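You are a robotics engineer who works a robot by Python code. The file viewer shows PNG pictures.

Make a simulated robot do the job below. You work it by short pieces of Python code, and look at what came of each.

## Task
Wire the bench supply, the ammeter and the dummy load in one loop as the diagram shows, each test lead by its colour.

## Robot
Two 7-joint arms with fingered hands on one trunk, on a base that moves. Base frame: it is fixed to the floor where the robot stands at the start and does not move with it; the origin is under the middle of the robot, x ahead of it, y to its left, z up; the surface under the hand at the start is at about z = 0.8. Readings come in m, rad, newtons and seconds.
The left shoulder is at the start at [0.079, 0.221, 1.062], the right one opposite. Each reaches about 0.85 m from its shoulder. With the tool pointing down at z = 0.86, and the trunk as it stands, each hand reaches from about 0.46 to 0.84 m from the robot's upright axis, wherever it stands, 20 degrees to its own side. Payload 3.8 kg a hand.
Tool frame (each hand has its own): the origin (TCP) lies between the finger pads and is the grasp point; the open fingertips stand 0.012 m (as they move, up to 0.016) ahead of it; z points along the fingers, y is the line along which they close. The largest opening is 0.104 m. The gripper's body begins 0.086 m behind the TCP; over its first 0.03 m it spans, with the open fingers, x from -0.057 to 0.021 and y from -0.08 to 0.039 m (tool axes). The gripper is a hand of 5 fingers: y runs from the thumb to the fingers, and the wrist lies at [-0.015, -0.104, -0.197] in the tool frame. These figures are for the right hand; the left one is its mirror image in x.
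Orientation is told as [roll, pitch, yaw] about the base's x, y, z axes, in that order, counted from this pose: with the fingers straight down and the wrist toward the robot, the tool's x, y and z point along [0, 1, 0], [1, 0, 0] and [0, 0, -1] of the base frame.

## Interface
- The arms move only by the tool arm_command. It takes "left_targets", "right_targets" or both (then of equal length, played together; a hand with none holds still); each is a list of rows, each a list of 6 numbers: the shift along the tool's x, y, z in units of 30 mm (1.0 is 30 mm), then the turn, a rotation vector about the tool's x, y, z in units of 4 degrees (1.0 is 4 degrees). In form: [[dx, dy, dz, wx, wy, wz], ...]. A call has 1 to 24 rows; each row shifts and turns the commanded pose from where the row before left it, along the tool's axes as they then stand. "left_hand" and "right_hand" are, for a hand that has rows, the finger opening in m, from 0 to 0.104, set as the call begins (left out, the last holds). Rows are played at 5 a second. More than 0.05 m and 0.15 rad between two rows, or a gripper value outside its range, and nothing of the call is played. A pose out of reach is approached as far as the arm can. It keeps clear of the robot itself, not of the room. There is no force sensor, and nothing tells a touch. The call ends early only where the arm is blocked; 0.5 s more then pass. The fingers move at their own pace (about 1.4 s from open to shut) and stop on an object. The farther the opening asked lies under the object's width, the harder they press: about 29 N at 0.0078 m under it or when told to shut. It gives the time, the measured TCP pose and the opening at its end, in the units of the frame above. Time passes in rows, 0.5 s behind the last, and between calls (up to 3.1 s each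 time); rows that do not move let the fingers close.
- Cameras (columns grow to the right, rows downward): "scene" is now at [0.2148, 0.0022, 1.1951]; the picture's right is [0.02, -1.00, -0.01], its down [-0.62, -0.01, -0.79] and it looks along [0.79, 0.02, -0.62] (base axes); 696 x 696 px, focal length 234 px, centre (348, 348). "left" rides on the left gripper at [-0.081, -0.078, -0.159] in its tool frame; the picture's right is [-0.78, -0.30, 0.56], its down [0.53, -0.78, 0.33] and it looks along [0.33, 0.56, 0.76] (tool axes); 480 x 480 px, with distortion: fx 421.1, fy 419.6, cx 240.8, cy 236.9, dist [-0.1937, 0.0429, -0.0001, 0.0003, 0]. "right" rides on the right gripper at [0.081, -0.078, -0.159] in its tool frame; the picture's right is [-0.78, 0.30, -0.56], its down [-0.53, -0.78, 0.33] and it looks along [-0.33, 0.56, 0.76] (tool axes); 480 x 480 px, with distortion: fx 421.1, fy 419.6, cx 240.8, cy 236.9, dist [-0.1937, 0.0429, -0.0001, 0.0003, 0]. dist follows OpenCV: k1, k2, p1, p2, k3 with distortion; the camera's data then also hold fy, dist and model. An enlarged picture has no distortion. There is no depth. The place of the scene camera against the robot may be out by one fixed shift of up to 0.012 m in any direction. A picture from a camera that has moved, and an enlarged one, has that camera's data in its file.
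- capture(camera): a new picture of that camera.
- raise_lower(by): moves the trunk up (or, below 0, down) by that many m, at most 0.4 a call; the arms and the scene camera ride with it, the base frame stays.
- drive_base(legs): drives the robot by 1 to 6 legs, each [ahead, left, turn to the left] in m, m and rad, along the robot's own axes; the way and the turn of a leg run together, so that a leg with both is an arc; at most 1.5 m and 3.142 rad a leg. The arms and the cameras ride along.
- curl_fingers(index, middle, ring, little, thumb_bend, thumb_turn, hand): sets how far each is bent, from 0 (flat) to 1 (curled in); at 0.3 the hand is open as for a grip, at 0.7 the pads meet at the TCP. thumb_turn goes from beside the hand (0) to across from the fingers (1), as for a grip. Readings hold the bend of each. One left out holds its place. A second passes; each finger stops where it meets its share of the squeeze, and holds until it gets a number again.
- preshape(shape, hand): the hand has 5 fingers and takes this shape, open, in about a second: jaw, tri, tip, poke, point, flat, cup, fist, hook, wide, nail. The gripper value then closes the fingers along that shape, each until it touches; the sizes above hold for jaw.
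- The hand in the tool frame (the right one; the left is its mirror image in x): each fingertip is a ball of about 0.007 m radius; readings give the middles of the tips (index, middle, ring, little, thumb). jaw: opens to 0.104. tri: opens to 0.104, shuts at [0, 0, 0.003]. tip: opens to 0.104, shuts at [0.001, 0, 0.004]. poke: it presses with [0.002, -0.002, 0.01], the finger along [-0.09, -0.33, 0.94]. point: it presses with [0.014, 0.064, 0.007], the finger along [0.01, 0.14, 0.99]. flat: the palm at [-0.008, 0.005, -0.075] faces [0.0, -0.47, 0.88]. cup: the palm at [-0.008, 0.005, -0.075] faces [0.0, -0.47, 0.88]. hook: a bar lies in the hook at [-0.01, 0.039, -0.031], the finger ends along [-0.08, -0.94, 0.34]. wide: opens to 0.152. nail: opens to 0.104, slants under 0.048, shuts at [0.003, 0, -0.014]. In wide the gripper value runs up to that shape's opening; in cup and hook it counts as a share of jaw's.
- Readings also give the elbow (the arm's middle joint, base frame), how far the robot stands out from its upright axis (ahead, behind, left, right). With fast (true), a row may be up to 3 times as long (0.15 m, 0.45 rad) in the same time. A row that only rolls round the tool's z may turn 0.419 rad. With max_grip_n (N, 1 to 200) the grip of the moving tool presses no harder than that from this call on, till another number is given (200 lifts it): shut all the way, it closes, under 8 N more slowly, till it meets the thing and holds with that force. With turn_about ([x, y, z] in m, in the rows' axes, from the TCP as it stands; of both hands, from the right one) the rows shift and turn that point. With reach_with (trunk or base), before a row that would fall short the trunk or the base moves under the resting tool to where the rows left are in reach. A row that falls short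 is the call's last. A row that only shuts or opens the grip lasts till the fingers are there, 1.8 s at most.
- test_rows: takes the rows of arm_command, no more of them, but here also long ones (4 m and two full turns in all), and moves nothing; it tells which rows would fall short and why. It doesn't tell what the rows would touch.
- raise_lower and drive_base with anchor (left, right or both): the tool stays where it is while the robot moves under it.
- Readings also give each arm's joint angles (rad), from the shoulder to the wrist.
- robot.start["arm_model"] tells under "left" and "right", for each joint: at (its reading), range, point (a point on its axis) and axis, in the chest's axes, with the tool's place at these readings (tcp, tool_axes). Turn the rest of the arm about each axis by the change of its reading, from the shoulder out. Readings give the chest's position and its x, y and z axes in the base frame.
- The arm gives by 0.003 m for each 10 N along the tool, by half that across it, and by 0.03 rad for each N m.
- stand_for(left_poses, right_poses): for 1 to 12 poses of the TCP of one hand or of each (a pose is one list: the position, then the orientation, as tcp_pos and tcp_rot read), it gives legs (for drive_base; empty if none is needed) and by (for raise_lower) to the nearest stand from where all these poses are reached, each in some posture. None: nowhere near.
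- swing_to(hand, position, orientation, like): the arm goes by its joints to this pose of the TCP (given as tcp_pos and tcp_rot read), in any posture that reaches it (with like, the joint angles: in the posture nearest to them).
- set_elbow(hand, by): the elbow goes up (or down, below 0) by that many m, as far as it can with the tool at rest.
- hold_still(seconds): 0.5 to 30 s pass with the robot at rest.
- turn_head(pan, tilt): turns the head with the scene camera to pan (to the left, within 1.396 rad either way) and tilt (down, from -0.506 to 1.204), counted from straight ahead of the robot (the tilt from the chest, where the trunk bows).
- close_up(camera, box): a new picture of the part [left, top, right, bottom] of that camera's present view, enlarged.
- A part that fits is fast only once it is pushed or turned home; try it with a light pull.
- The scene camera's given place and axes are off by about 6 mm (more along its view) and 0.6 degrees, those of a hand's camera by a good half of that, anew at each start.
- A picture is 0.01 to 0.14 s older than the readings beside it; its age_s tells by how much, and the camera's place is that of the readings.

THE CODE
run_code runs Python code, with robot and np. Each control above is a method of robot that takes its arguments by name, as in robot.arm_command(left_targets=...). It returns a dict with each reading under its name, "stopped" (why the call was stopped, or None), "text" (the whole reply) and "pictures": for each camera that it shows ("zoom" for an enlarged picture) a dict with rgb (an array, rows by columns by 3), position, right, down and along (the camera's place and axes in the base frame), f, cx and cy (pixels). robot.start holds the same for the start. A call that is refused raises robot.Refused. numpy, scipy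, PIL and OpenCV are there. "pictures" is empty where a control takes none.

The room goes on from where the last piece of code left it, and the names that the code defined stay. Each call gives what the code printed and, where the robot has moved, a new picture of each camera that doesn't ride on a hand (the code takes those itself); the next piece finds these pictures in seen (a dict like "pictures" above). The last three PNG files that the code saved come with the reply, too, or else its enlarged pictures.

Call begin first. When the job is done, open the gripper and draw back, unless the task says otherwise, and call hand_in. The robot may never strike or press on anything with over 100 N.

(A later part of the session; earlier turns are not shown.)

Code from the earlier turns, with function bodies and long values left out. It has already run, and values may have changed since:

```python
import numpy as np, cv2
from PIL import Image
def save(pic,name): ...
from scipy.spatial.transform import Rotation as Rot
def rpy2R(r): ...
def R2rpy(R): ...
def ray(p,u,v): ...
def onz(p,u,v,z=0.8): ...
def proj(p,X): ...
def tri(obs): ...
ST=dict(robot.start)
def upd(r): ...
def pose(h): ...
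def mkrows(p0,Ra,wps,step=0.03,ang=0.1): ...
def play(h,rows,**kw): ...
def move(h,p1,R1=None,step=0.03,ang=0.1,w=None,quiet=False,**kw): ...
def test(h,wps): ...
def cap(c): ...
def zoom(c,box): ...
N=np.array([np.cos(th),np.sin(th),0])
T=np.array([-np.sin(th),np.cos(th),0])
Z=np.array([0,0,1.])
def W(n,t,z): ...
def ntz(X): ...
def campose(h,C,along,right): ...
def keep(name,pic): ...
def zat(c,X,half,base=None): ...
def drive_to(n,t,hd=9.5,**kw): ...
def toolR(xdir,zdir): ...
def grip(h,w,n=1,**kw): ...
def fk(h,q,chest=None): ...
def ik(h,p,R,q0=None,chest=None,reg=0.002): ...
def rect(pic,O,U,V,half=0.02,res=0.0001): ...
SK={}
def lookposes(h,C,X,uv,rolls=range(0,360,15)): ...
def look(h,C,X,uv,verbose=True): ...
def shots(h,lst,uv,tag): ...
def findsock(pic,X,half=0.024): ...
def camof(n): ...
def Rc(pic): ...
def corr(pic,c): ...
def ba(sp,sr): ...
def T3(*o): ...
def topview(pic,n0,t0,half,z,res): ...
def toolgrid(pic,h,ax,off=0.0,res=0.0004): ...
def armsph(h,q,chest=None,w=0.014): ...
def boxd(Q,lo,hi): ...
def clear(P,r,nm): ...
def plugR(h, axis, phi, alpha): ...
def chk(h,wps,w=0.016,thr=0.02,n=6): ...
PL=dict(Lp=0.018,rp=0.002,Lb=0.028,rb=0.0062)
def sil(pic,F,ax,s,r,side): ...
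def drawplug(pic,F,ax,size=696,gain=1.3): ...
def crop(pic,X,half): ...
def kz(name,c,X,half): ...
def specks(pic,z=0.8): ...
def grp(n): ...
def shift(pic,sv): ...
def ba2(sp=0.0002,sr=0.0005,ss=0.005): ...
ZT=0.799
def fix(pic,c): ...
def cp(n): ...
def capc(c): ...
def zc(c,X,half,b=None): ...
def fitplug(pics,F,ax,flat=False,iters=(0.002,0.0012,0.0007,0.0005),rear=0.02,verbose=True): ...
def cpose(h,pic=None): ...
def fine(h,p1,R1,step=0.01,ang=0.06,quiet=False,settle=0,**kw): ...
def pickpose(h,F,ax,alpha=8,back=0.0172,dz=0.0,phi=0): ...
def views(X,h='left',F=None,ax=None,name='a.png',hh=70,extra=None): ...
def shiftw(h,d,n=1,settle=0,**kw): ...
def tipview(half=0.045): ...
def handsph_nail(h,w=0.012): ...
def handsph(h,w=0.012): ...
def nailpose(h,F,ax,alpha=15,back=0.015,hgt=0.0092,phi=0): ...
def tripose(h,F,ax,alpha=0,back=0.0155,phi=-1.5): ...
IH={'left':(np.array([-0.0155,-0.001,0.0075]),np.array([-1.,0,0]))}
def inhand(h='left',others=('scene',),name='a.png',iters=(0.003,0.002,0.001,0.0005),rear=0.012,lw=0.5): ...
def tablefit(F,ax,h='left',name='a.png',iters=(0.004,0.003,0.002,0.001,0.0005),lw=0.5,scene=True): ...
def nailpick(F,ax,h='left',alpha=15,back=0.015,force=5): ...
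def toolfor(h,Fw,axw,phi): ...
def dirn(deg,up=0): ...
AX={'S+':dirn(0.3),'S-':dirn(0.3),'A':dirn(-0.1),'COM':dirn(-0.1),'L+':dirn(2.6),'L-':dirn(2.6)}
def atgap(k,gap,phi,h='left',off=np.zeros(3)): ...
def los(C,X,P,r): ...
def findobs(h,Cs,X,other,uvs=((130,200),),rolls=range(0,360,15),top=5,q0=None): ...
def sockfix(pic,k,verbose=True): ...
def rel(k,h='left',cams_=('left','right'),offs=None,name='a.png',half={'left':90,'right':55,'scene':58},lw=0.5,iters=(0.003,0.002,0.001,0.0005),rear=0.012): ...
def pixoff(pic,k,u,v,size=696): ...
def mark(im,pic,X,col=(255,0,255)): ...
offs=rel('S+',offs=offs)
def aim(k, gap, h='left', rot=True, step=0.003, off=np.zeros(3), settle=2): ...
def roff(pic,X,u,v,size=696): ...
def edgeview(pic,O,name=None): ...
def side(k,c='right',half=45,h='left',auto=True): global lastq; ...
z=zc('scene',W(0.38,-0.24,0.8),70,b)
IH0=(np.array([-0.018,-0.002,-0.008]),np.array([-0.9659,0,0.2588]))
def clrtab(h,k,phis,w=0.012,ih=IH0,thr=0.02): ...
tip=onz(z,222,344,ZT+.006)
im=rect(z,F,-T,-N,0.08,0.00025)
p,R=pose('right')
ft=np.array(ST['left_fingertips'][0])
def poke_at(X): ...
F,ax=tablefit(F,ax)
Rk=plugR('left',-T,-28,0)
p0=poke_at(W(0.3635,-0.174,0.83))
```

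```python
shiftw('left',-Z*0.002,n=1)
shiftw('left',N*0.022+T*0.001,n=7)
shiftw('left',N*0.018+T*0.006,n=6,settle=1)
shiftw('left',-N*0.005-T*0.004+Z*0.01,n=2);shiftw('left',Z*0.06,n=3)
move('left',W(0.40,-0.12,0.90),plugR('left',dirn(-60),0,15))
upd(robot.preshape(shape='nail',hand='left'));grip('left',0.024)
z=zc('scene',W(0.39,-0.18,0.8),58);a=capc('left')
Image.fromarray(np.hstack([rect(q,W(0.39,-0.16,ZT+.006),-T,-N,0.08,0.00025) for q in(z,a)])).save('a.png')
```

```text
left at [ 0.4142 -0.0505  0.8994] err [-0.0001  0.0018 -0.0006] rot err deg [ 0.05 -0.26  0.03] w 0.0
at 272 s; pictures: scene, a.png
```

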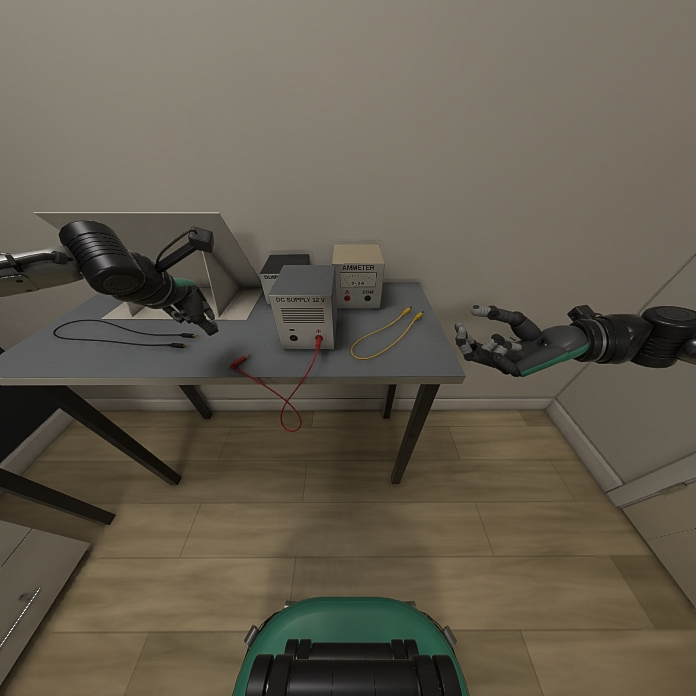

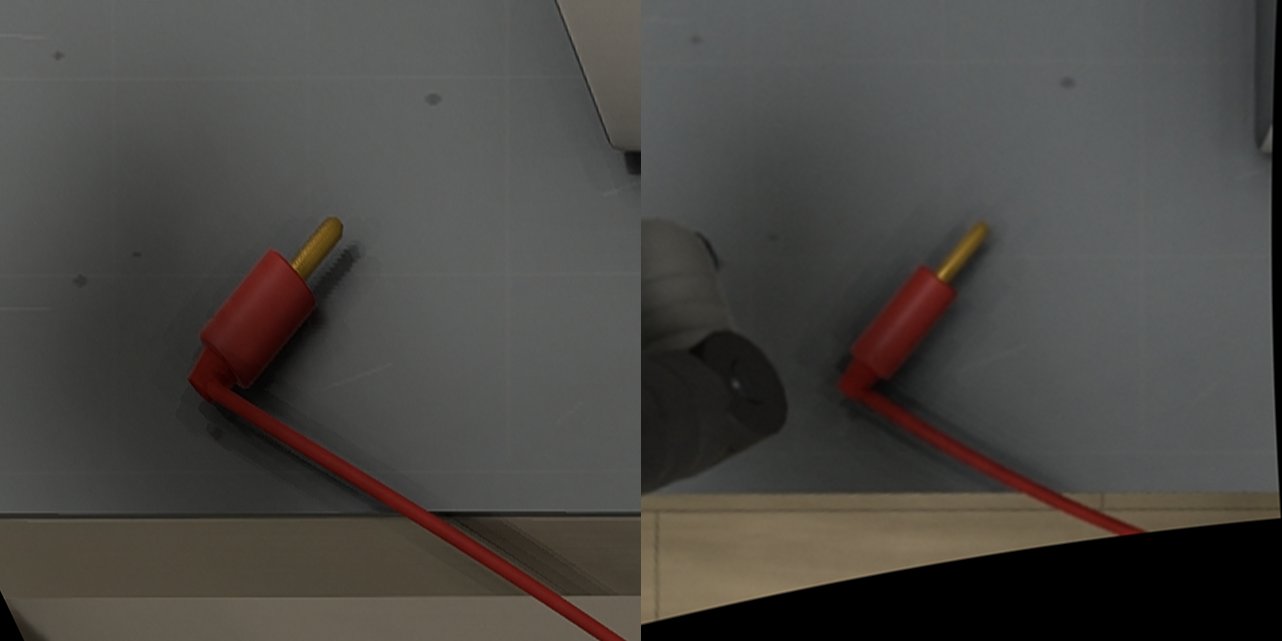

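```python
F=W(0.401,-0.155,ZT+.006);ax=dirn(-38)
Pg,Rg=nailpose('left',F,ax,12)
chk('left',[(Pg+Z*0.03,Rg)])
fine('left',Pg+Z*0.03,Rg,step=0.015,settle=2)
F,ax=tablefit(F,ax,name='b.png')
```

```text
chk {} q [ 2.08  0.95 -2.03  1.92  0.94 -1.35  2.08]
left ntz [ 0.3895 -0.1435  0.8239] err mm [0.72 1.97 0.1 ] rot [-0.03 -0.13 -0.03] w 0.0249
fit F [ 0.4004 -0.1529  0.805 ] tip [ 0.4142 -0.1645  0.805 ] ax [ 0.7665 -0.6422 -0.    ] n 44 med res mm 0.018815282436002865 dr [ 0.0001 -0.0001]
at 274 s; pictures: scene, b.png
```

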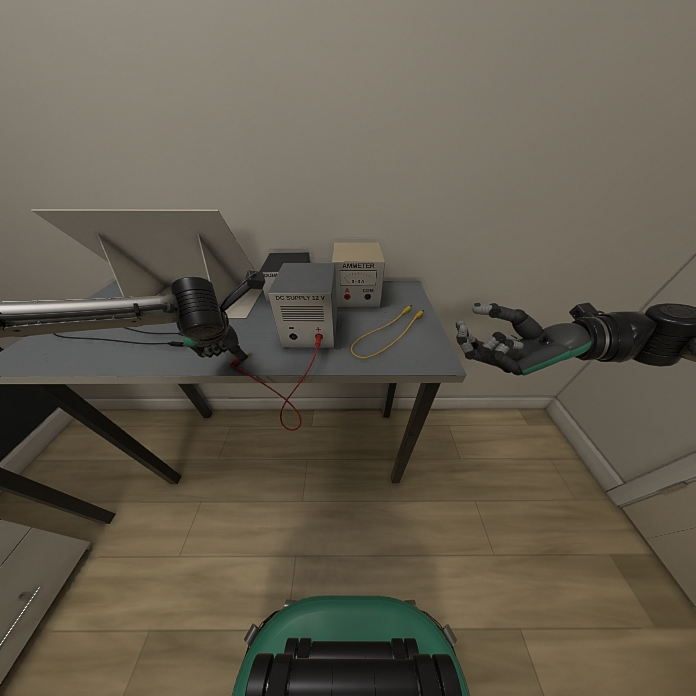

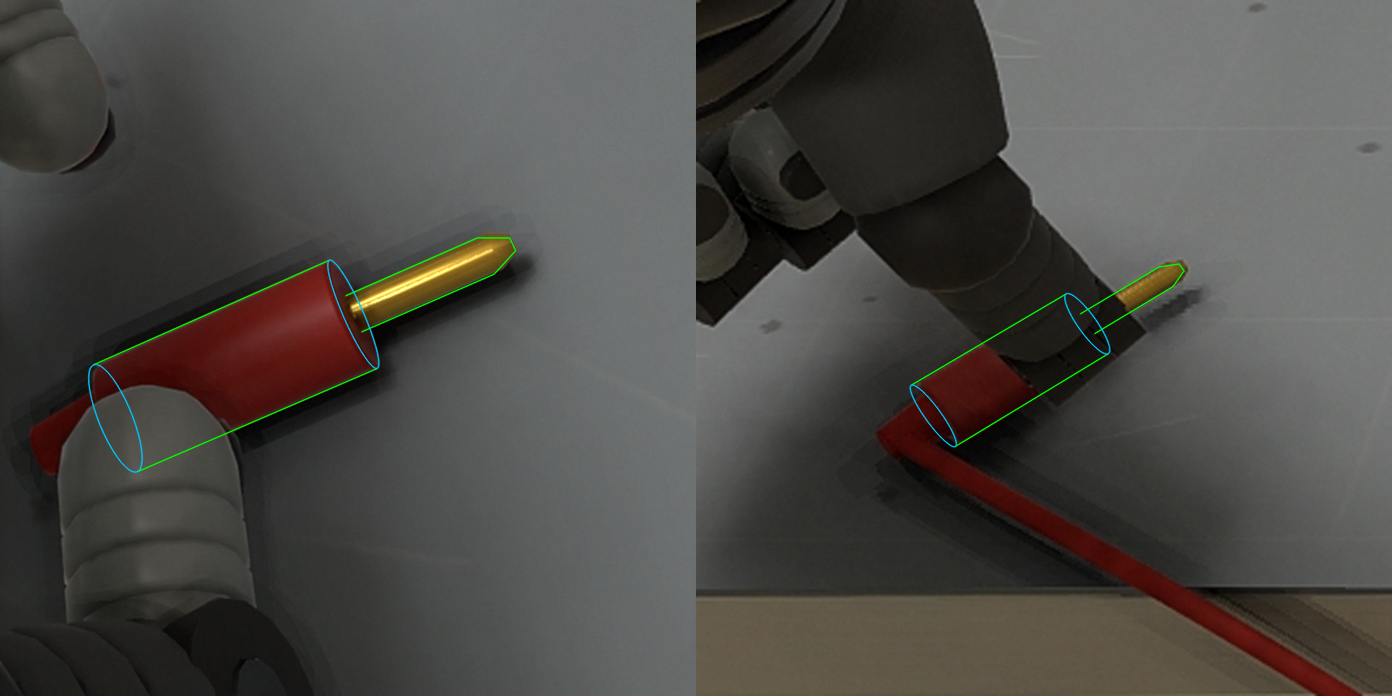

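```python
def nailpick(F,ax,h='left',alpha=12,back=0.015,force=5,hgt=0.0062,phi=0):
    Pg,Rg=nailpose(h,F,ax,alpha,back,hgt,phi);p0,Ra=cpose(h)
    play(h,mkrows(p0,Ra,[(Pg+Z*0.022,Rg)],0.008,0.05)+mkrows(Pg+Z*0.022,Rg,[(Pg+Z*0.006,Rg)],0.006)+mkrows(Pg+Z*0.006,Rg,[(Pg,Rg)],0.002)+[[0.]*6]*2)
    print('down err mm',ntz(cpose(h)[0]-Pg)*1e3)
    grip(h,0.0,max_grip_n=force);grip(h,0.0,n=3)
    p,R=cpose(h);print(ST[h+'_width'],ST[h+'_fingertips'][0],ST[h+'_fingertips'][4],'err',ntz(p-Pg)*1e3)
    IH[h]=(R.T@(F-p),R.T@ax)
    shiftw(h,Z*0.015,n=5,settle=2)
    print(ST[h+'_width'],ST[h+'_fingertips'][0],ST[h+'_fingertips'][4],ntz(cpose(h)[0]))
nailpick(F,ax)
grip('left',0.0,n=4,max_grip_n=12);grip('left',0.0,n=4,max_grip_n=20)
print(ST['left_width'],ST['left_fingertips'])
F,ax,L=inhand()
```

```text
down err mm [-1.2798 -1.3596  1.7274]
0.0067 [-0.004, 0.0099, -0.014] [-0.0025, -0.0134, -0.0164] err [-0.5384 -1.1955  1.5305]
0.0071 [-0.004, 0.0099, -0.014] [-0.0018, -0.0135, -0.0158] [ 0.3876 -0.144   0.8057]
0.0047 [[-0.0038, 0.0077, -0.0128], [0.0079, -0.002, -0.058], [0.0243, -0.0039, -0.0653], [0.037, -0.0056, -0.0703], [-0.0018, -0.0135, -0.0158]]
fit F [ 0.3978 -0.1557  0.8184] tip [ 0.4122 -0.1662  0.8199] ax [ 0.8045 -0.5881  0.0832] n 86 med res mm 0.06350812931046786 dr [ 0.     -0.0001]
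in hand F [-0.0177 -0.0023 -0.0093] ax [-0.9902  0.063   0.125 ] tip [-0.0355 -0.0012 -0.0071]
at 281 s; pictures: scene, a.png
```

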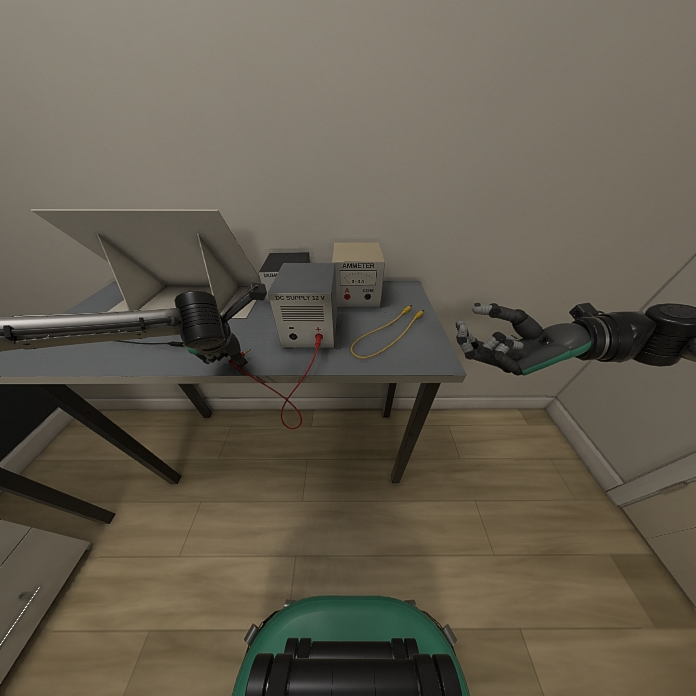

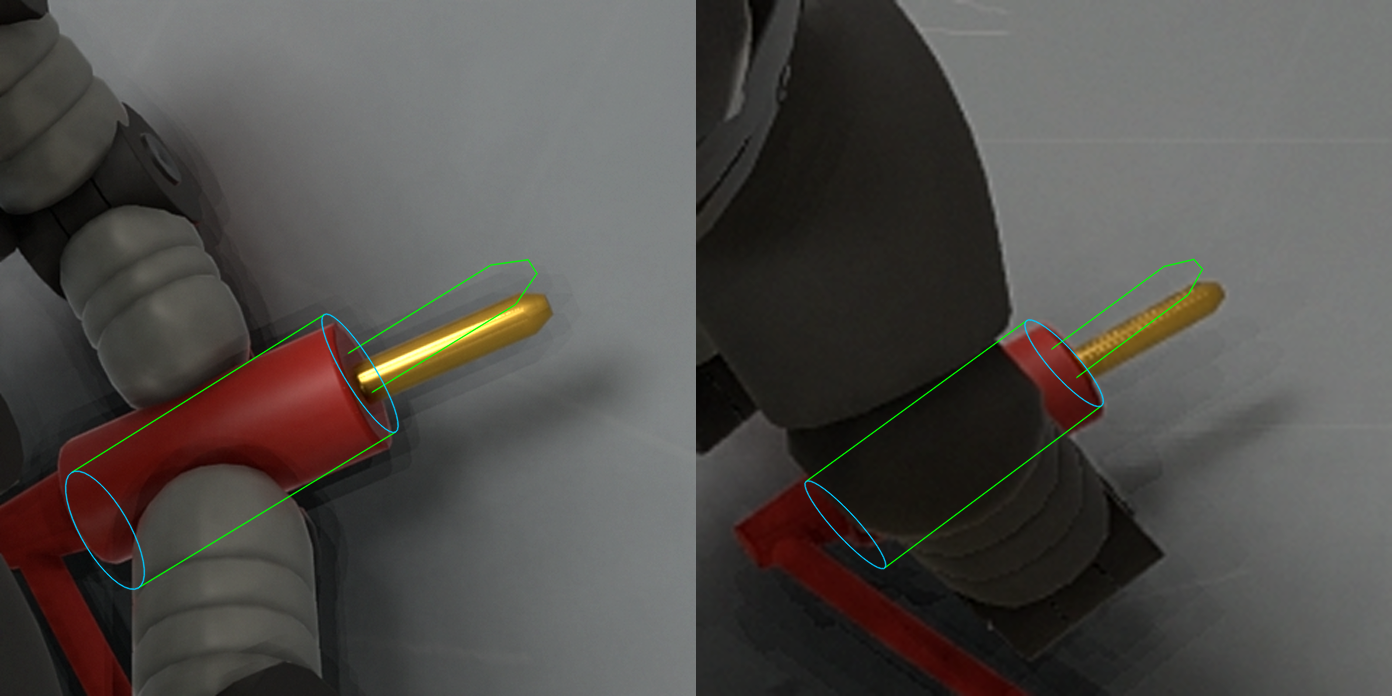

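```python
def seedplug(L,tips,bases,h='left',size=696):
    sc=[q['rgb'].shape[0]/size for q in L]
    tip,e1=tri([(q,u*s,v*s) for q,s,(u,v) in zip(L,sc,tips)]);F,e2=tri([(q,u*s,v*s) for q,s,(u,v) in zip(L,sc,bases)])
    ax=(tip-F)/np.linalg.norm(tip-F);p,R=cpose(h);IH[h]=(R.T@(tip-ax*PL['Lp']-p),R.T@ax);print(e1,e2,IH[h])
seedplug(L,[(551,304),(1224-696,289)],[(362,385),(1074-696,371)])
F,ax,L=inhand(iters=(0.001,0.0007,0.0005))
```

```text
[0.0003, 0.0003] [0.0003, 0.0003] (array([-0.0177, -0.0036, -0.009 ]), array([-0.9753, -0.047 ,  0.2156]))
fit F [ 0.3973 -0.1566  0.818 ] tip [ 0.4108 -0.1685  0.8174] ax [ 0.7488 -0.662  -0.0329] n 86 med res mm 0.039263120039958146 dr [-0.     -0.0001]
in hand F [-0.0178 -0.0034 -0.0089] ax [-0.9704 -0.0294  0.2396] tip [-0.0353 -0.0039 -0.0045]
at 281 s; pictures: a.png
```

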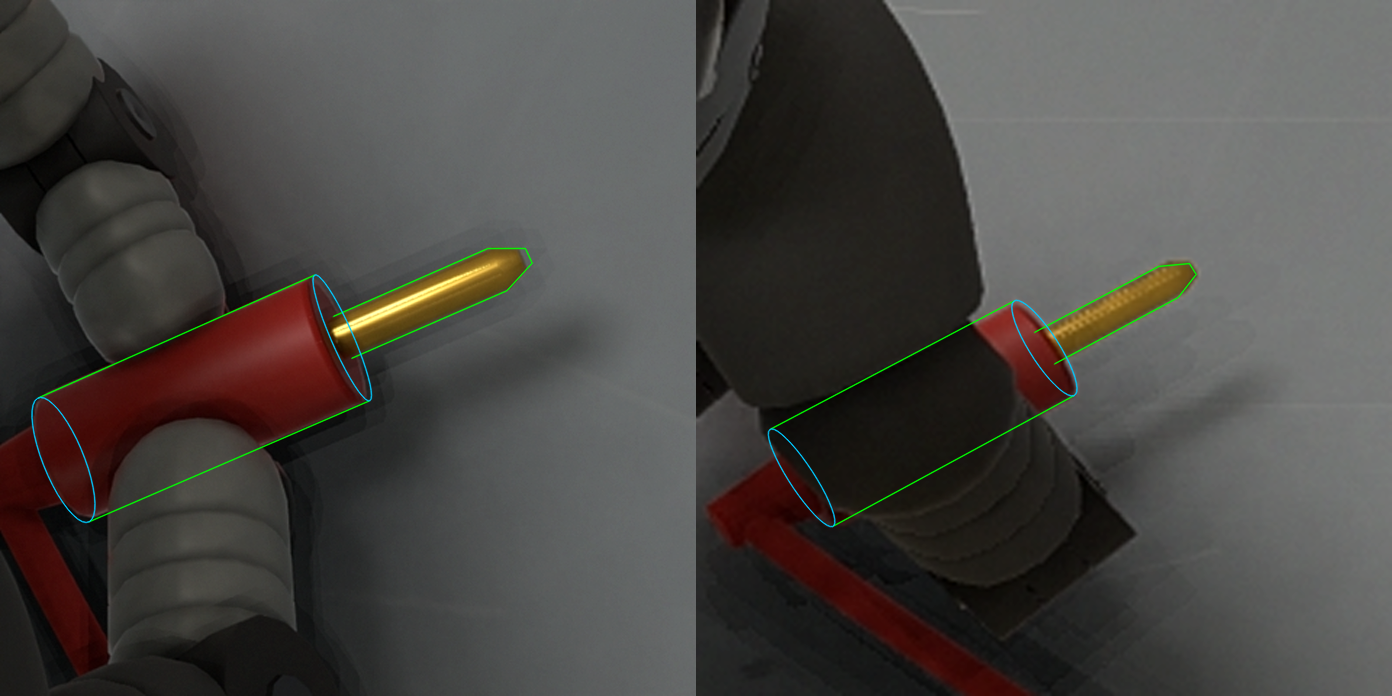

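```python
def chest_at(n,t,hd=9.5,dz=0):
    x,y,h=ST['robot x, y, heading'];Rz=Rot.from_euler('z',np.radians(hd)-h).as_matrix()
    cpos=np.array(ST['chest position'])-np.array([x,y,0]);return (W(n,t,dz)+Rz@cpos,Rz@np.array(ST['chest axes']).T)
print(ntz(np.array(ST['chest position'])),ST['chest axes'],ST['trunk travel left (down, up)'],ST['left_joint angles'])
pA,RA=atgap('A',0.003,-48)
for n in(-0.12,-0.06,0.0):
    for t in(-0.70,-0.80,-0.90):
        ch=chest_at(n,t);q,e=ik('left',pA,RA,[1.6,0.4,-1.5,1.4,0.3,-1.5,2.5],ch)
        c=clear(*armsph('left',q,ch,0.007));pts=fk('left',q,ch)[2]
        print(n,t,round(e,4),q.round(2),'elbow',ntz(pts[3]).round(2),{a:b for a,b in c.items() if b[0]<0.03})
```

```text
[-0.16   -0.4017  1.0697] [[0.9564, 0.1601, -0.2443], [-0.1651, 0.9863, 0.0], [0.241, 0.0403, 0.9697]] [-0.149, 0.307] [2.068, 0.956, -2.058, 1.92, 0.908, -1.302, 2.079]
-0.12 -0.7 0.0001 [ 1.58  0.19 -1.75  0.73  0.21 -1.91  2.13] elbow [ 0.24 -0.45  0.98] {'table': (0.0095, 'wrist'), 'supply': (0.0057, 'ring'), 'amm': (0.0282, 'index')}
-0.12 -0.8 0.0 [ 1.59  0.42 -1.76  0.85  0.19 -1.8   2.13] elbow [ 0.23 -0.48  0.99] {'table': (0.0095, 'wrist'), 'supply': (0.0057, 'ring'), 'amm': (0.0282, 'index')}
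-0.12 -0.9 0.0 [ 1.58  0.55 -1.75  0.79  0.16 -1.6   2.12] elbow [ 0.21 -0.55  0.99] {'table': (0.0094, 'wrist'), 'supply': (0.0057, 'ring'), 'amm': (0.0282, 'index')}
-0.06 -0.7 0.0001 [ 1.91  0.25 -2.34  1.2   0.86 -1.99  2.51] elbow [ 0.31 -0.42  1.07] {'table': (0.0146, 'thumb'), 'supply': (0.0057, 'ring'), 'amm': (0.0282, 'index')}
-0.06 -0.8 0.0 [ 1.68  0.62 -1.9   1.28  0.29 -1.99  2.26] elbow [ 0.27 -0.43  1.02] {'table': (0.0112, 'wrist'), 'supply': (0.0057, 'ring'), 'amm': (0.0282, 'index')}
-0.06 -0.9 0.0 [ 1.6   0.81 -1.78  1.24  0.15 -1.8   2.18] elbow [ 0.24 -0.49  1.01] {'table': (0.0101, 'wrist'), 'supply': (0.0057, 'ring'), 'amm': (0.0282, 'index')}
0.0 -0.7 0.0001 [ 2.09  0.24 -2.54  1.52  1.12 -1.99  2.77] elbow [ 0.36 -0.42  1.12] {'table': (0.0146, 'thumb'), 'supply': (0.0057, 'ring'), 'amm': (0.0282, 'index')}
0.0 -0.8 0.0001 [ 2.04  0.6  -2.43  1.59  0.74 -1.99  2.62] elbow [ 0.33 -0.43  1.09] {'table': (0.0146, 'thumb'), 'supply': (0.0057, 'ring'), 'amm': (0.0282, 'index')}
0.0 -0.9 0.0 [ 1.59  0.99 -1.79  1.55  0.12 -1.93  2.22] elbow [ 0.26 -0.45  1.01] {'table': (0.0106, 'wrist'), 'supply': (0.0057, 'ring'), 'amm': (0.0282, 'index')}
at 281 s; pictures: none, as the robot has not moved
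```

```python
def findobs(h,Cs,X,other,uvs=((130,200),),rolls=range(0,360,20),top=5,q0=None,chest=None):
    out=[];PO,rO,_=other
    for C in Cs:
        lo=los(C,X,PO,rO)
        for uv in uvs:
            for p,R in lookposes(h,C,X,uv,rolls):
                P_,r_,nm=handsph(h,0.02);c=min(clear(P_@R.T+p,r_,nm).values())
                if c[0]<0.015:continue
                sh=fk(h,np.zeros(7),chest)[2][1];wr=p+R@np.array([-0.014 if h=='right' else 0.014,-0.104,-0.197])
                if np.linalg.norm(wr-sh)>0.635:continue
                q,e=ik(h,p,R,q0,chest)
                if e>0.001:continue
                P_,r_,nm=armsph(h,q,chest);c=min(clear(P_,r_,nm).values());dd=(np.linalg.norm(P_[:,None]-PO[None],axis=2)-r_[:,None]-rO[None]).min()
                if c[0]>0.015 and dd>0.03:out.append((np.abs(q-(ST[h+'_joint angles'] if q0 is None else q0)).sum(),p,R,q,c,dd,lo,C))
    out.sort(key=lambda o:o[0])
    for o in out[:top]:print('   ',round(o[0],2),'cam',ntz(o[7]),'tcp',ntz(o[1]),o[3].round(2),o[4],'other',round(o[5],3),'los',round(o[6],4))
    return out
for n,t,hd in[(-0.06,-0.85,9.5),(-0.04,-0.85,25),(-0.02,-0.88,30)]:
    ch=chest_at(n,t,hd);q,e=ik('left',pA,RA,[1.6,0.4,-1.5,1.4,0.3,-1.5,2.5],ch);q2,e2=ik('left',*atgap('A',-0.024,-48),q,ch)
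    print(n,t,hd,round(e,4),round(e2,4),q.round(2),q2.round(2))
    o=findobs('right',[W(0.54,-0.60,1.25),W(0.52,-0.52,1.25),W(0.5,-0.65,1.3)],SK['A']-N*0.004,armsph('left',q,ch),top=4,chest=ch,q0=np.array([2.2,0.6,-1.5,1.2,-1.5,1.2,-1]))
```

```text
-0.06 -0.85 9.5 0.0 0.0 [ 1.61  0.73 -1.79  1.27  0.17 -1.91  2.19] [ 1.6   0.64 -1.78  1.1   0.18 -1.83  2.17]
    1.44 cam [ 0.5  -0.65  1.3 ] tcp [ 0.4821 -0.593   1.114 ] [ 2.23 -0.12 -1.43  0.97 -1.39  1.28 -1.19] (0.2108, 'index') other 0.139 los 0.014
    1.66 cam [ 0.5  -0.65  1.3 ] tcp [ 0.4717 -0.5728  1.1227] [ 2.28 -0.2  -1.44  0.93 -1.36  1.32 -0.8 ] (0.2152, 'index') other 0.145 los 0.014
    1.96 cam [ 0.5  -0.65  1.3 ] tcp [ 0.4992 -0.6095  1.1088] [ 2.19 -0.12 -1.4   0.88 -1.38  1.26 -1.64] (0.2068, 'index') other 0.138 los 0.014
    2.44 cam [ 0.5  -0.65  1.3 ] tcp [ 0.4693 -0.5514  1.1341] [ 2.32 -0.33 -1.43  0.75 -1.33  1.38 -0.49] (0.2195, 'index') other 0.144 los 0.014
-0.04 -0.85 25 0.0 0.0 [ 1.61  0.29 -1.81  0.99  0.16 -1.8   2.14] [ 1.59  0.16 -1.8   0.75  0.16 -1.69  2.11]
    0.72 cam [ 0.54 -0.6   1.25] tcp [ 0.5088 -0.547   1.0645] [ 2.17  0.15 -1.53  1.18 -1.45  1.28 -0.95] (0.1397, 'index') other 0.088 los 0.0184
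    0.81 cam [ 0.5  -0.65  1.3 ] tcp [ 0.4821 -0.593   1.114 ] [ 2.26  0.33 -1.49  1.43 -1.44  1.3  -0.92] (0.2108, 'index') other 0.139 los 0.014
    0.95 cam [ 0.5  -0.65  1.3 ] tcp [ 0.4992 -0.6095  1.1088] [ 2.22  0.37 -1.47  1.39 -1.44  1.27 -1.35] (0.2068, 'index') other 0.137 los 0.014
    1.03 cam [ 0.54 -0.6   1.25] tcp [ 0.5247 -0.5644  1.0585] [ 2.14  0.19 -1.51  1.14 -1.45  1.25 -1.38] (0.1341, 'index') other 0.085 los 0.0184
-0.02 -0.88 30 0.0 0.0 [ 1.61  0.25 -1.82  0.97  0.14 -1.74  2.13] [ 1.59  0.11 -1.81  0.72  0.14 -1.63  2.1 ]
    0.78 cam [ 0.54 -0.6   1.25] tcp [ 0.5088 -0.547   1.0645] [ 2.19  0.2  -1.55  1.25 -1.47  1.29 -0.84] (0.1397, 'index') other 0.088 los 0.0184
    0.8 cam [ 0.54 -0.6   1.25] tcp [ 0.5247 -0.5644  1.0585] [ 2.16  0.25 -1.53  1.23 -1.48  1.25 -1.26] (0.1341, 'index') other 0.085 los 0.0184
    0.85 cam [ 0.5  -0.65  1.3 ] tcp [ 0.4992 -0.6095  1.1088] [ 2.25  0.42 -1.49  1.47 -1.47  1.28 -1.24] (0.2068, 'index') other 0.137 los 0.014
    0.96 cam [ 0.5  -0.65  1.3 ] tcp [ 0.4821 -0.593   1.114 ] [ 2.29  0.37 -1.51  1.49 -1.47  1.32 -0.81] (0.2108, 'index') other 0.138 los 0.014
at 281 s; pictures: none, as the robot has not moved
```

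```python
STA=(-0.05,-0.86,25)
ch=chest_at(*STA);qL,e=ik('left',pA,RA,[1.6,0.4,-1.5,1.4,0.3,-1.5,2.5],ch)
oA=findobs('right',[W(0.53,-0.61,1.27)],SK['A']-N*0.004,armsph('left',qL,ch),top=2,chest=ch,q0=np.array([2.2,0.6,-1.5,1.2,-1.5,1.2,-1]))[0]
qpark=np.array([2.3,1.0,-1.55,1.9,-1.5,1.3,-0.9]);p,R,pts=fk('right',qpark);print(ntz(p),ntz(pts[5]))
r=upd(robot.swing_to(hand='right',position=list(map(float,p)),orientation=list(map(float,R2rpy(R))),like=list(map(float,qpark))));print(ST['right_joint angles'])
wps=[toolfor('left',W(0.39,-0.17,0.885),dirn(-35),0),toolfor('left',W(0.375,-0.27,0.90),dirn(-10),5),toolfor('left',W(0.375,-0.40,0.90),dirn(0),5),toolfor('left',W(0.40,-0.46,0.90),dirn(0),0)]
chk('left',wps,w=0.007)
```

```text
0.87 cam [ 0.53 -0.61  1.27] tcp [ 0.4993 -0.5536  1.0855] [ 2.21  0.11 -1.52  1.12 -1.43  1.32 -0.9 ] (0.1636, 'index') other 0.107 los 0.0174
    1.02 cam [ 0.53 -0.61  1.27] tcp [ 0.5141 -0.5718  1.079 ] [ 2.17  0.16 -1.5   1.11 -1.44  1.28 -1.32] (0.1585, 'index') other 0.103 los 0.0174
[ 0.3615 -0.5198  1.0958] [ 0.2379 -0.614   1.2568]
[2.363, 0.998, -1.623, 1.902, -1.477, 1.271, -0.902]
chk {} q [ 2.   -0.27 -1.83  0.86  1.41 -1.95  2.7 ]
at 283 s; pictures: scene
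```

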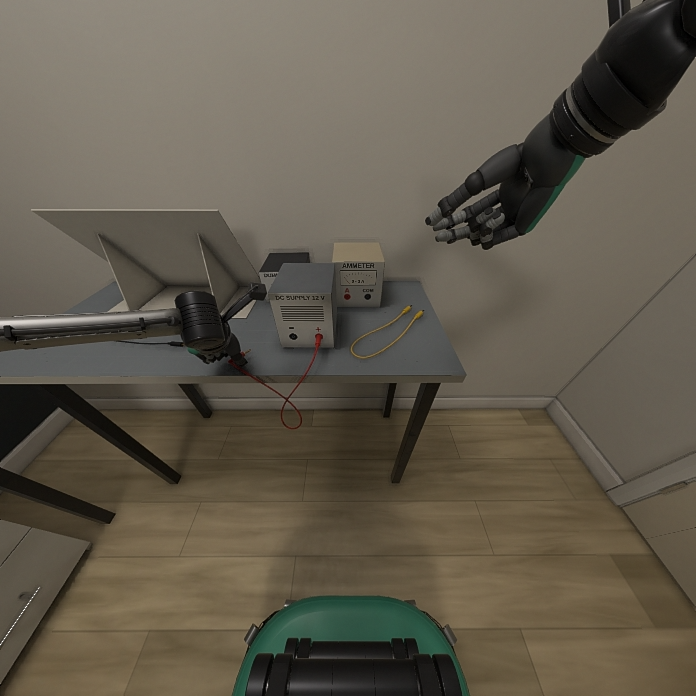

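```python
move('right',W(0.34,-0.78,1.15))
for p,R in wps[:2]:
    r=move('left',p,R,step=0.015,ang=0.08)
    if r['stopped']:break
move('left',*toolfor('left',W(0.375,-0.30,0.90),dirn(0),0),step=0.015,ang=0.08)
drive_to(-0.19,-0.56)
print(ntz(pose('left')[0]),ST['left_width'])
```

```text
right at [ 0.4626 -0.713   1.1497] err [-0.0015  0.0002 -0.0003] rot err deg [ 0.3  -0.08 -0.07] w 0.0204
left at [ 0.3991 -0.0939  0.8734] err [-0.0011  0.0002  0.0013] rot err deg [ 0.14 -0.12  0.05] w 0.0047
left at [ 0.3998 -0.2023  0.8891] err [0.0006 0.0002 0.0022] rot err deg [-0.23  0.42  0.1 ] w 0.0048
left at [ 0.4042 -0.2341  0.8857] err [ 0.0004 -0.0005 -0.0014] rot err deg [ 0.03 -0.46 -0.23] w 0.0048
base n,t,hd [-0.19   -0.5576] 9.453803619658583
[ 0.3714 -0.4513  0.8859] 0.0048
at 294 s; pictures: scene
```

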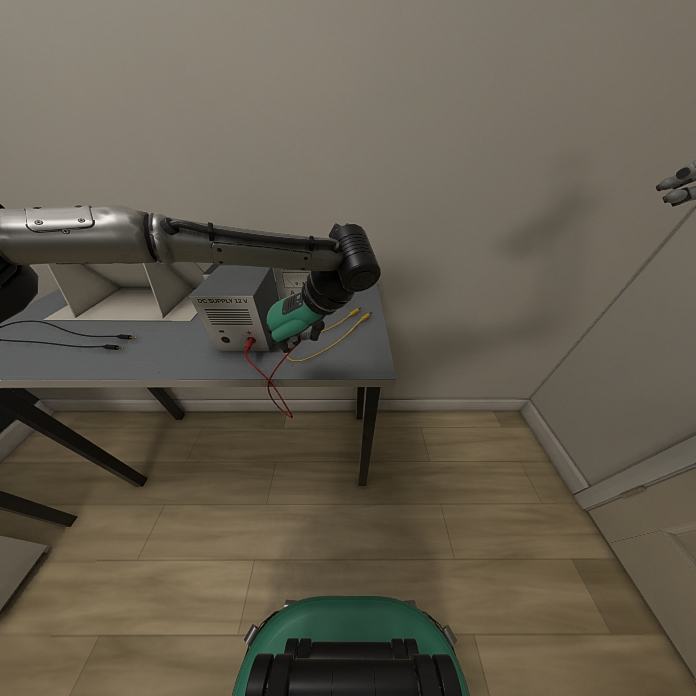

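```python
w1=toolfor('left',W(0.42,-0.45,0.89),dirn(0),-10)
chk('left',[w1],w=0.007)
move('left',*w1,step=0.015,ang=0.08)
r=drive_to(-0.14,-0.80,18,anchor='left');print(ntz(pose('left')[0]),ST['left_joint angles'])
w2=toolfor('left',W(0.49,-0.43,0.875),dirn(0),-35)
chk('left',[w2],w=0.007)
```

```text
chk {} q [ 2.1   0.16 -2.    1.35  1.38 -1.92  2.73]
left at [ 0.472  -0.3731  0.8768] err [-0.0006 -0.0011 -0.001 ] rot err deg [ 0.3  -0.16  0.28] w 0.0048
base n,t,hd [-0.1359 -0.7966] 18.162762105647097
[ 0.4054 -0.4448  0.877 ] [2.288, 0.628, -2.211, 1.759, 1.204, -1.689, 2.559]
chk {} q [ 2.11  0.27 -2.37  1.34  1.02 -1.77  2.49]
at 302 s; pictures: scene
```

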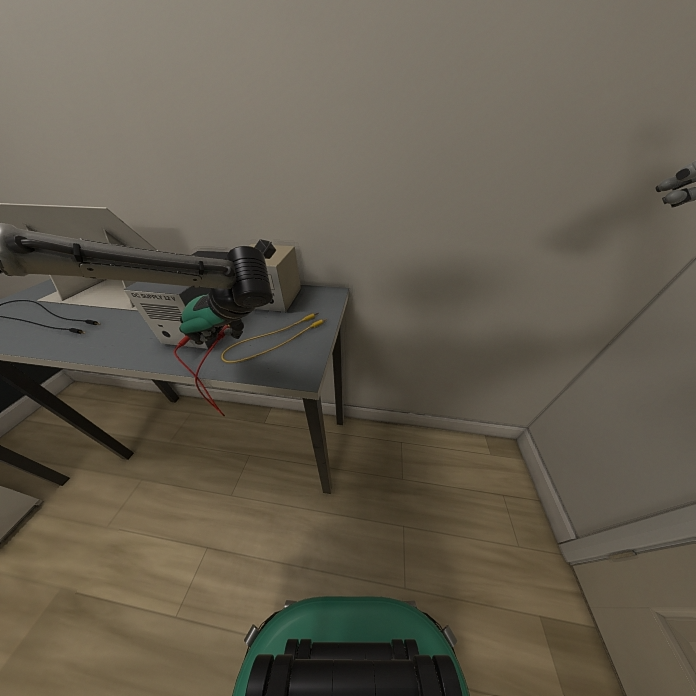

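```python
move('left',*w2,step=0.015,ang=0.08)
r=drive_to(*STA,anchor='left');print(ntz(pose('left')[0]),ST['left_joint angles'])
upd(robot.turn_head(pan=0.45,tilt=0.4))
w3=toolfor('left',W(0.55,-0.415,0.855),dirn(0),-46)
w4=atgap('A',0.028,-48)
chk('left',[w3,w4,atgap('A',0.003,-48),atgap('A',-0.018,-48)],w=0.007)
```

```text
left at [ 0.5371 -0.3361  0.8664] err [-0.0005  0.      0.0003] rot err deg [ 0.09  0.24 -0.22] w 0.004
base n,t,hd [-0.0568 -0.8614] 24.809072529164645
[ 0.4738 -0.4201  0.8668] [2.192, 0.421, -2.368, 1.651, 0.92, -1.791, 2.559]
chk {'supply': (0.0057, 'ring'), 'table': (0.0113, 'wrist'), 'amm': (0.0072, 'index')} q [ 1.77  0.02 -2.46  0.63  0.81 -1.52  2.27]
at 308 s; pictures: scene
```

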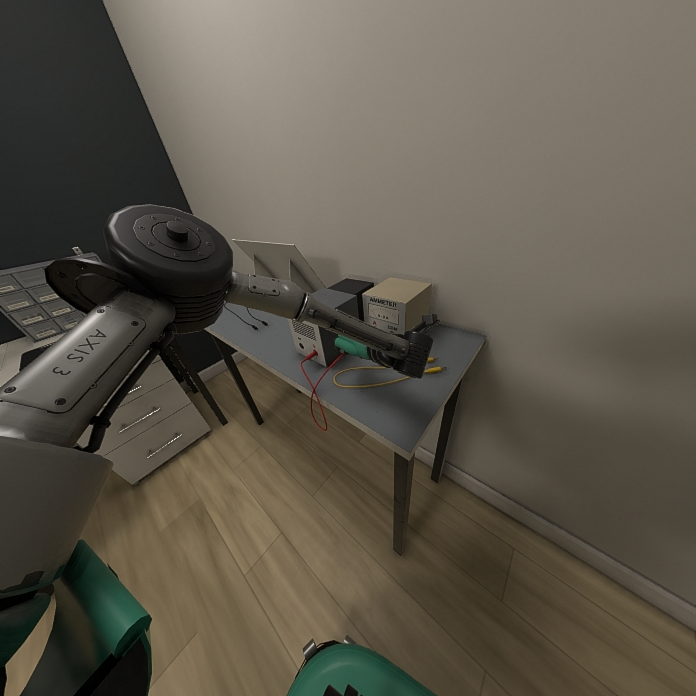

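```python
move('left',*w3,step=0.012,ang=0.06)
qL,e=ik('left',*atgap('A',0.003,-48))
oA=findobs('right',[W(0.52,-0.60,1.26)],SK['A']-N*0.004,armsph('left',qL),top=2)[0]
chk('right',[(oA[1]+Z*0.03,oA[2]),(oA[1],oA[2])])
move('right',oA[1]+Z*0.03,oA[2]);move('right',oA[1],oA[2])
upd(robot.hold_still(seconds=0.5))
offs=rel('A',half={'left':130,'right':50},iters=(0.004,0.003,0.002,0.001,0.0005))
Image.fromarray(np.hstack([capc('left')['rgb'],capc('right')['rgb']])).save('b.png')
```

```text
left at [ 0.593  -0.3114  0.8497] err [-0.001  -0.0015  0.0015] rot err deg [-0.03 -0.23  0.01] w 0.0047
    2.44 cam [ 0.52 -0.6   1.26] tcp [ 0.5225 -0.5734  1.0664] [ 2.18  0.13 -1.56  1.03 -1.4   1.22 -1.62] (0.1461, 'index') other 0.098 los 0.0156
    2.77 cam [ 0.52 -0.6   1.26] tcp [ 0.5037 -0.5583  1.0698] [ 2.21  0.11 -1.59  1.11 -1.41  1.24 -1.17] (0.1511, 'index') other 0.096 los 0.0156
chk {} q [ 2.19  0.12 -1.58  1.03 -1.38  1.21 -1.62]
right at [ 0.6093 -0.4798  1.0948] err [-0.0007 -0.0005 -0.0016] rot err deg [-0.23  0.14 -0.26] w 0.0204
right at [ 0.6109 -0.4786  1.0649] err [ 0.0009  0.0007 -0.0015] rot err deg [ 0.05 -0.21  0.34] w 0.0204
left socket A score 0.96 r 0.0097 rms 0.1 shift mm [ 0.86 -0.17 -0.02]
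right socket A score 0.97 r 0.0097 rms 0.1 shift mm [ 2.03 -0.81  0.07]
tip-socket mm (in,left,up) [-47.94 -22.48  15.88] axis deg (left,up) [-1.83  2.32] in hand [-0.0185 -0.0031 -0.0083] [-0.9813 -0.0287  0.1904]
at 315 s; pictures: scene, a.png, b.png
```

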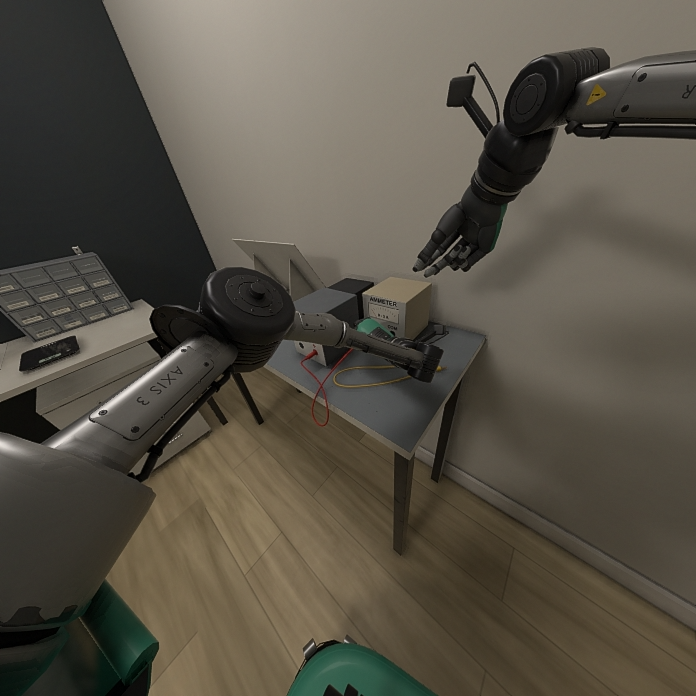

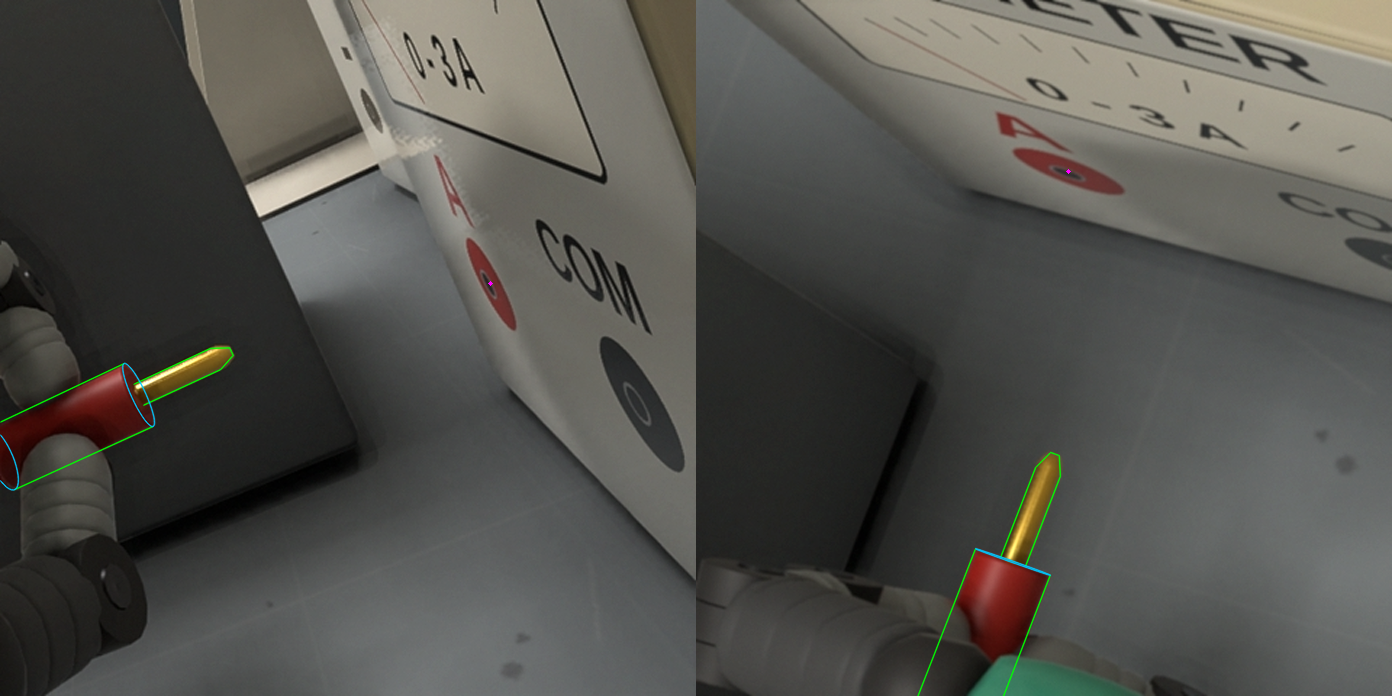

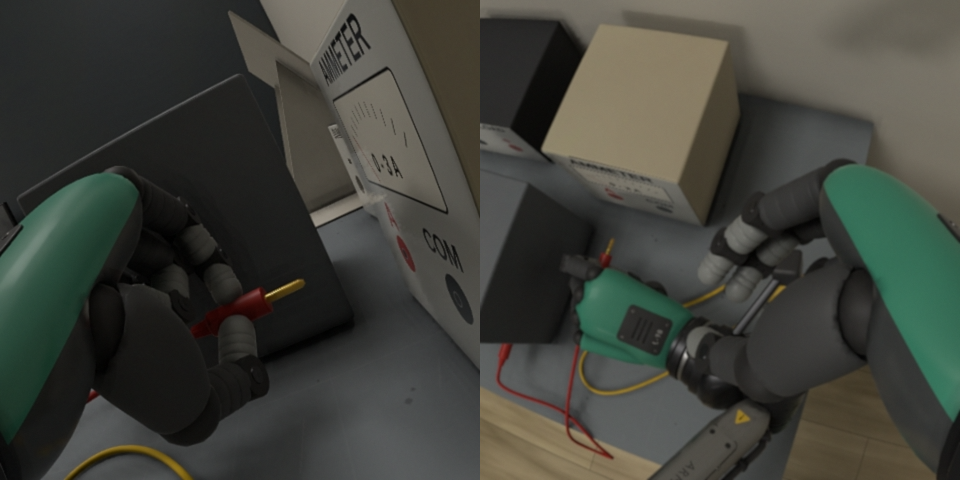

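```python
w4=atgap('A',0.018,-48);w4a=atgap('A',0.022,-48,off=-T*0.008+Z*0.004)
chk('left',[w4a,w4,atgap('A',-0.018,-48)],w=0.007)
p0,Ra=cpose('left')
play('left',mkrows(p0,Ra,[w4a],0.008,0.03)+mkrows(*w4a,[w4],0.003)+[[0.]*6]*2)
offs=rel('A',half={'left':90,'right':45})
print(ST['left_joint angles'],clear(*armsph('left',ST['left_joint angles'],w=0.007)))
save(zc('scene',W(0.55,-0.55,0.83),58),'b.png')
```

```text
chk {'supply': (0.0072, 'index'), 'table': (0.0132, 'wrist'), 'amm': (0.0061, 'index')} q [ 1.71  0.   -2.32  0.53  0.7  -1.55  2.17]
left socket A score 0.25 r 0.0103 rms 0.94 shift mm [ -0.09  -3.43 -14.79]
right socket A score 0.97 r 0.0098 rms 0.11 shift mm [ 2.06 -0.86  0.05]
tip-socket mm (in,left,up) [-17.71  -1.15   2.04] axis deg (left,up) [ 0.77 -0.11] in hand [-0.0177 -0.0033 -0.0089] [-0.9791 -0.0156  0.2027]
[1.766, 0.218, -2.162, 0.939, 0.529, -1.735, 2.246] {'table': (0.0165, 'wrist'), 'supply': (0.0082, 'index'), 'load': (0.1246, 'index'), 'amm': (0.0421, 'index'), 'wall': (0.1565, 'cam'), 'board': (0.288, 'index')}
at 317 s; pictures: scene, a.png, b.png
```

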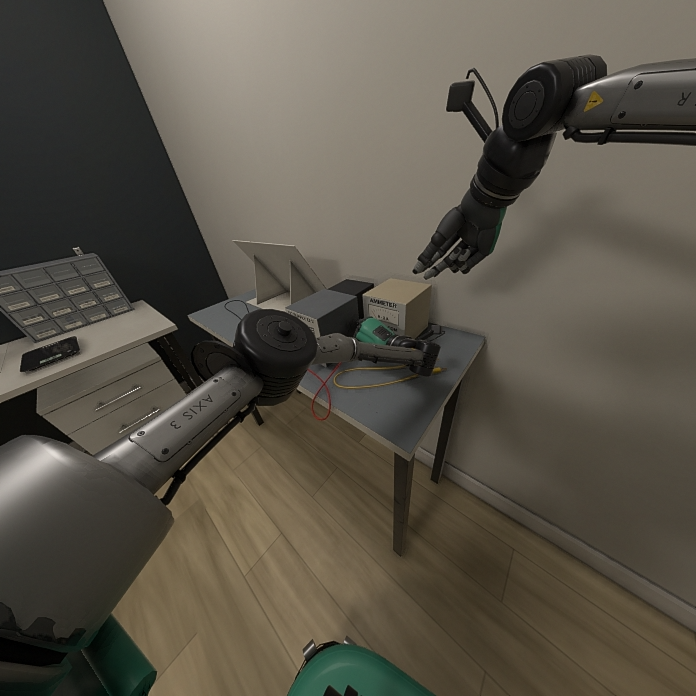

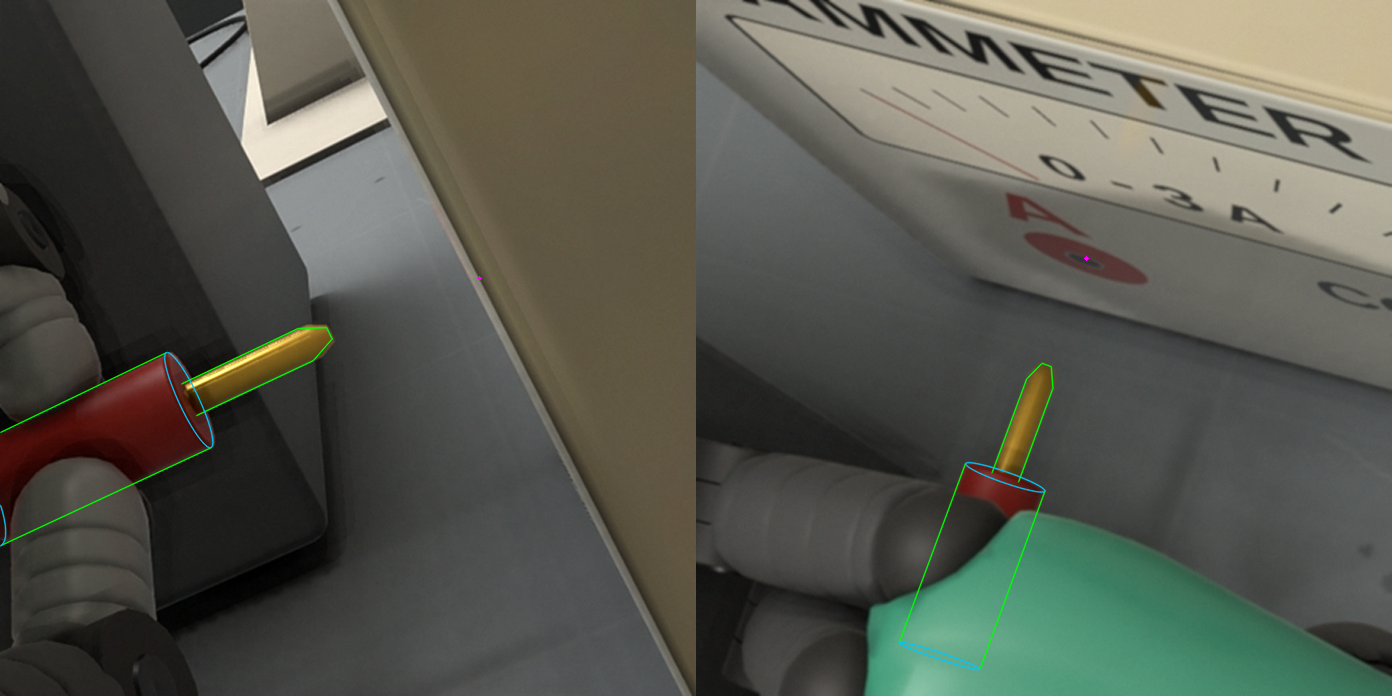

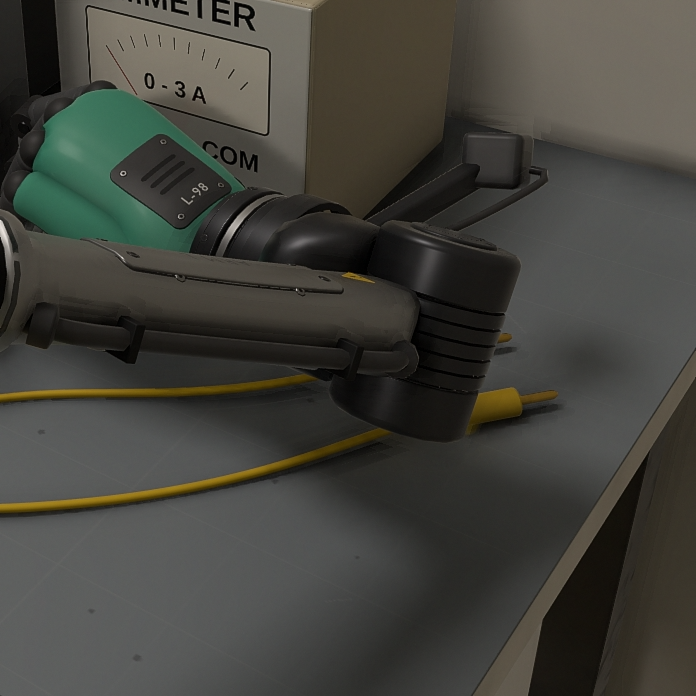

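```python
shiftw('left',-AX['A']*0.014,n=4,settle=2)
offs=rel('A',half={'left':110,'right':45})
```

```text
left socket A score 0.77 r 0.0095 rms 0.27 shift mm [-0.25 -0.43 -1.4 ]
right socket A score 0.98 r 0.0098 rms 0.12 shift mm [ 2.05 -0.82  0.07]
tip-socket mm (in,left,up) [-31.2   -0.08   1.14] axis deg (left,up) [0.16 0.4 ] in hand [-0.0173 -0.0046 -0.0082] [-0.9816 -0.0172  0.1902]
at 319 s; pictures: scene, a.png
```

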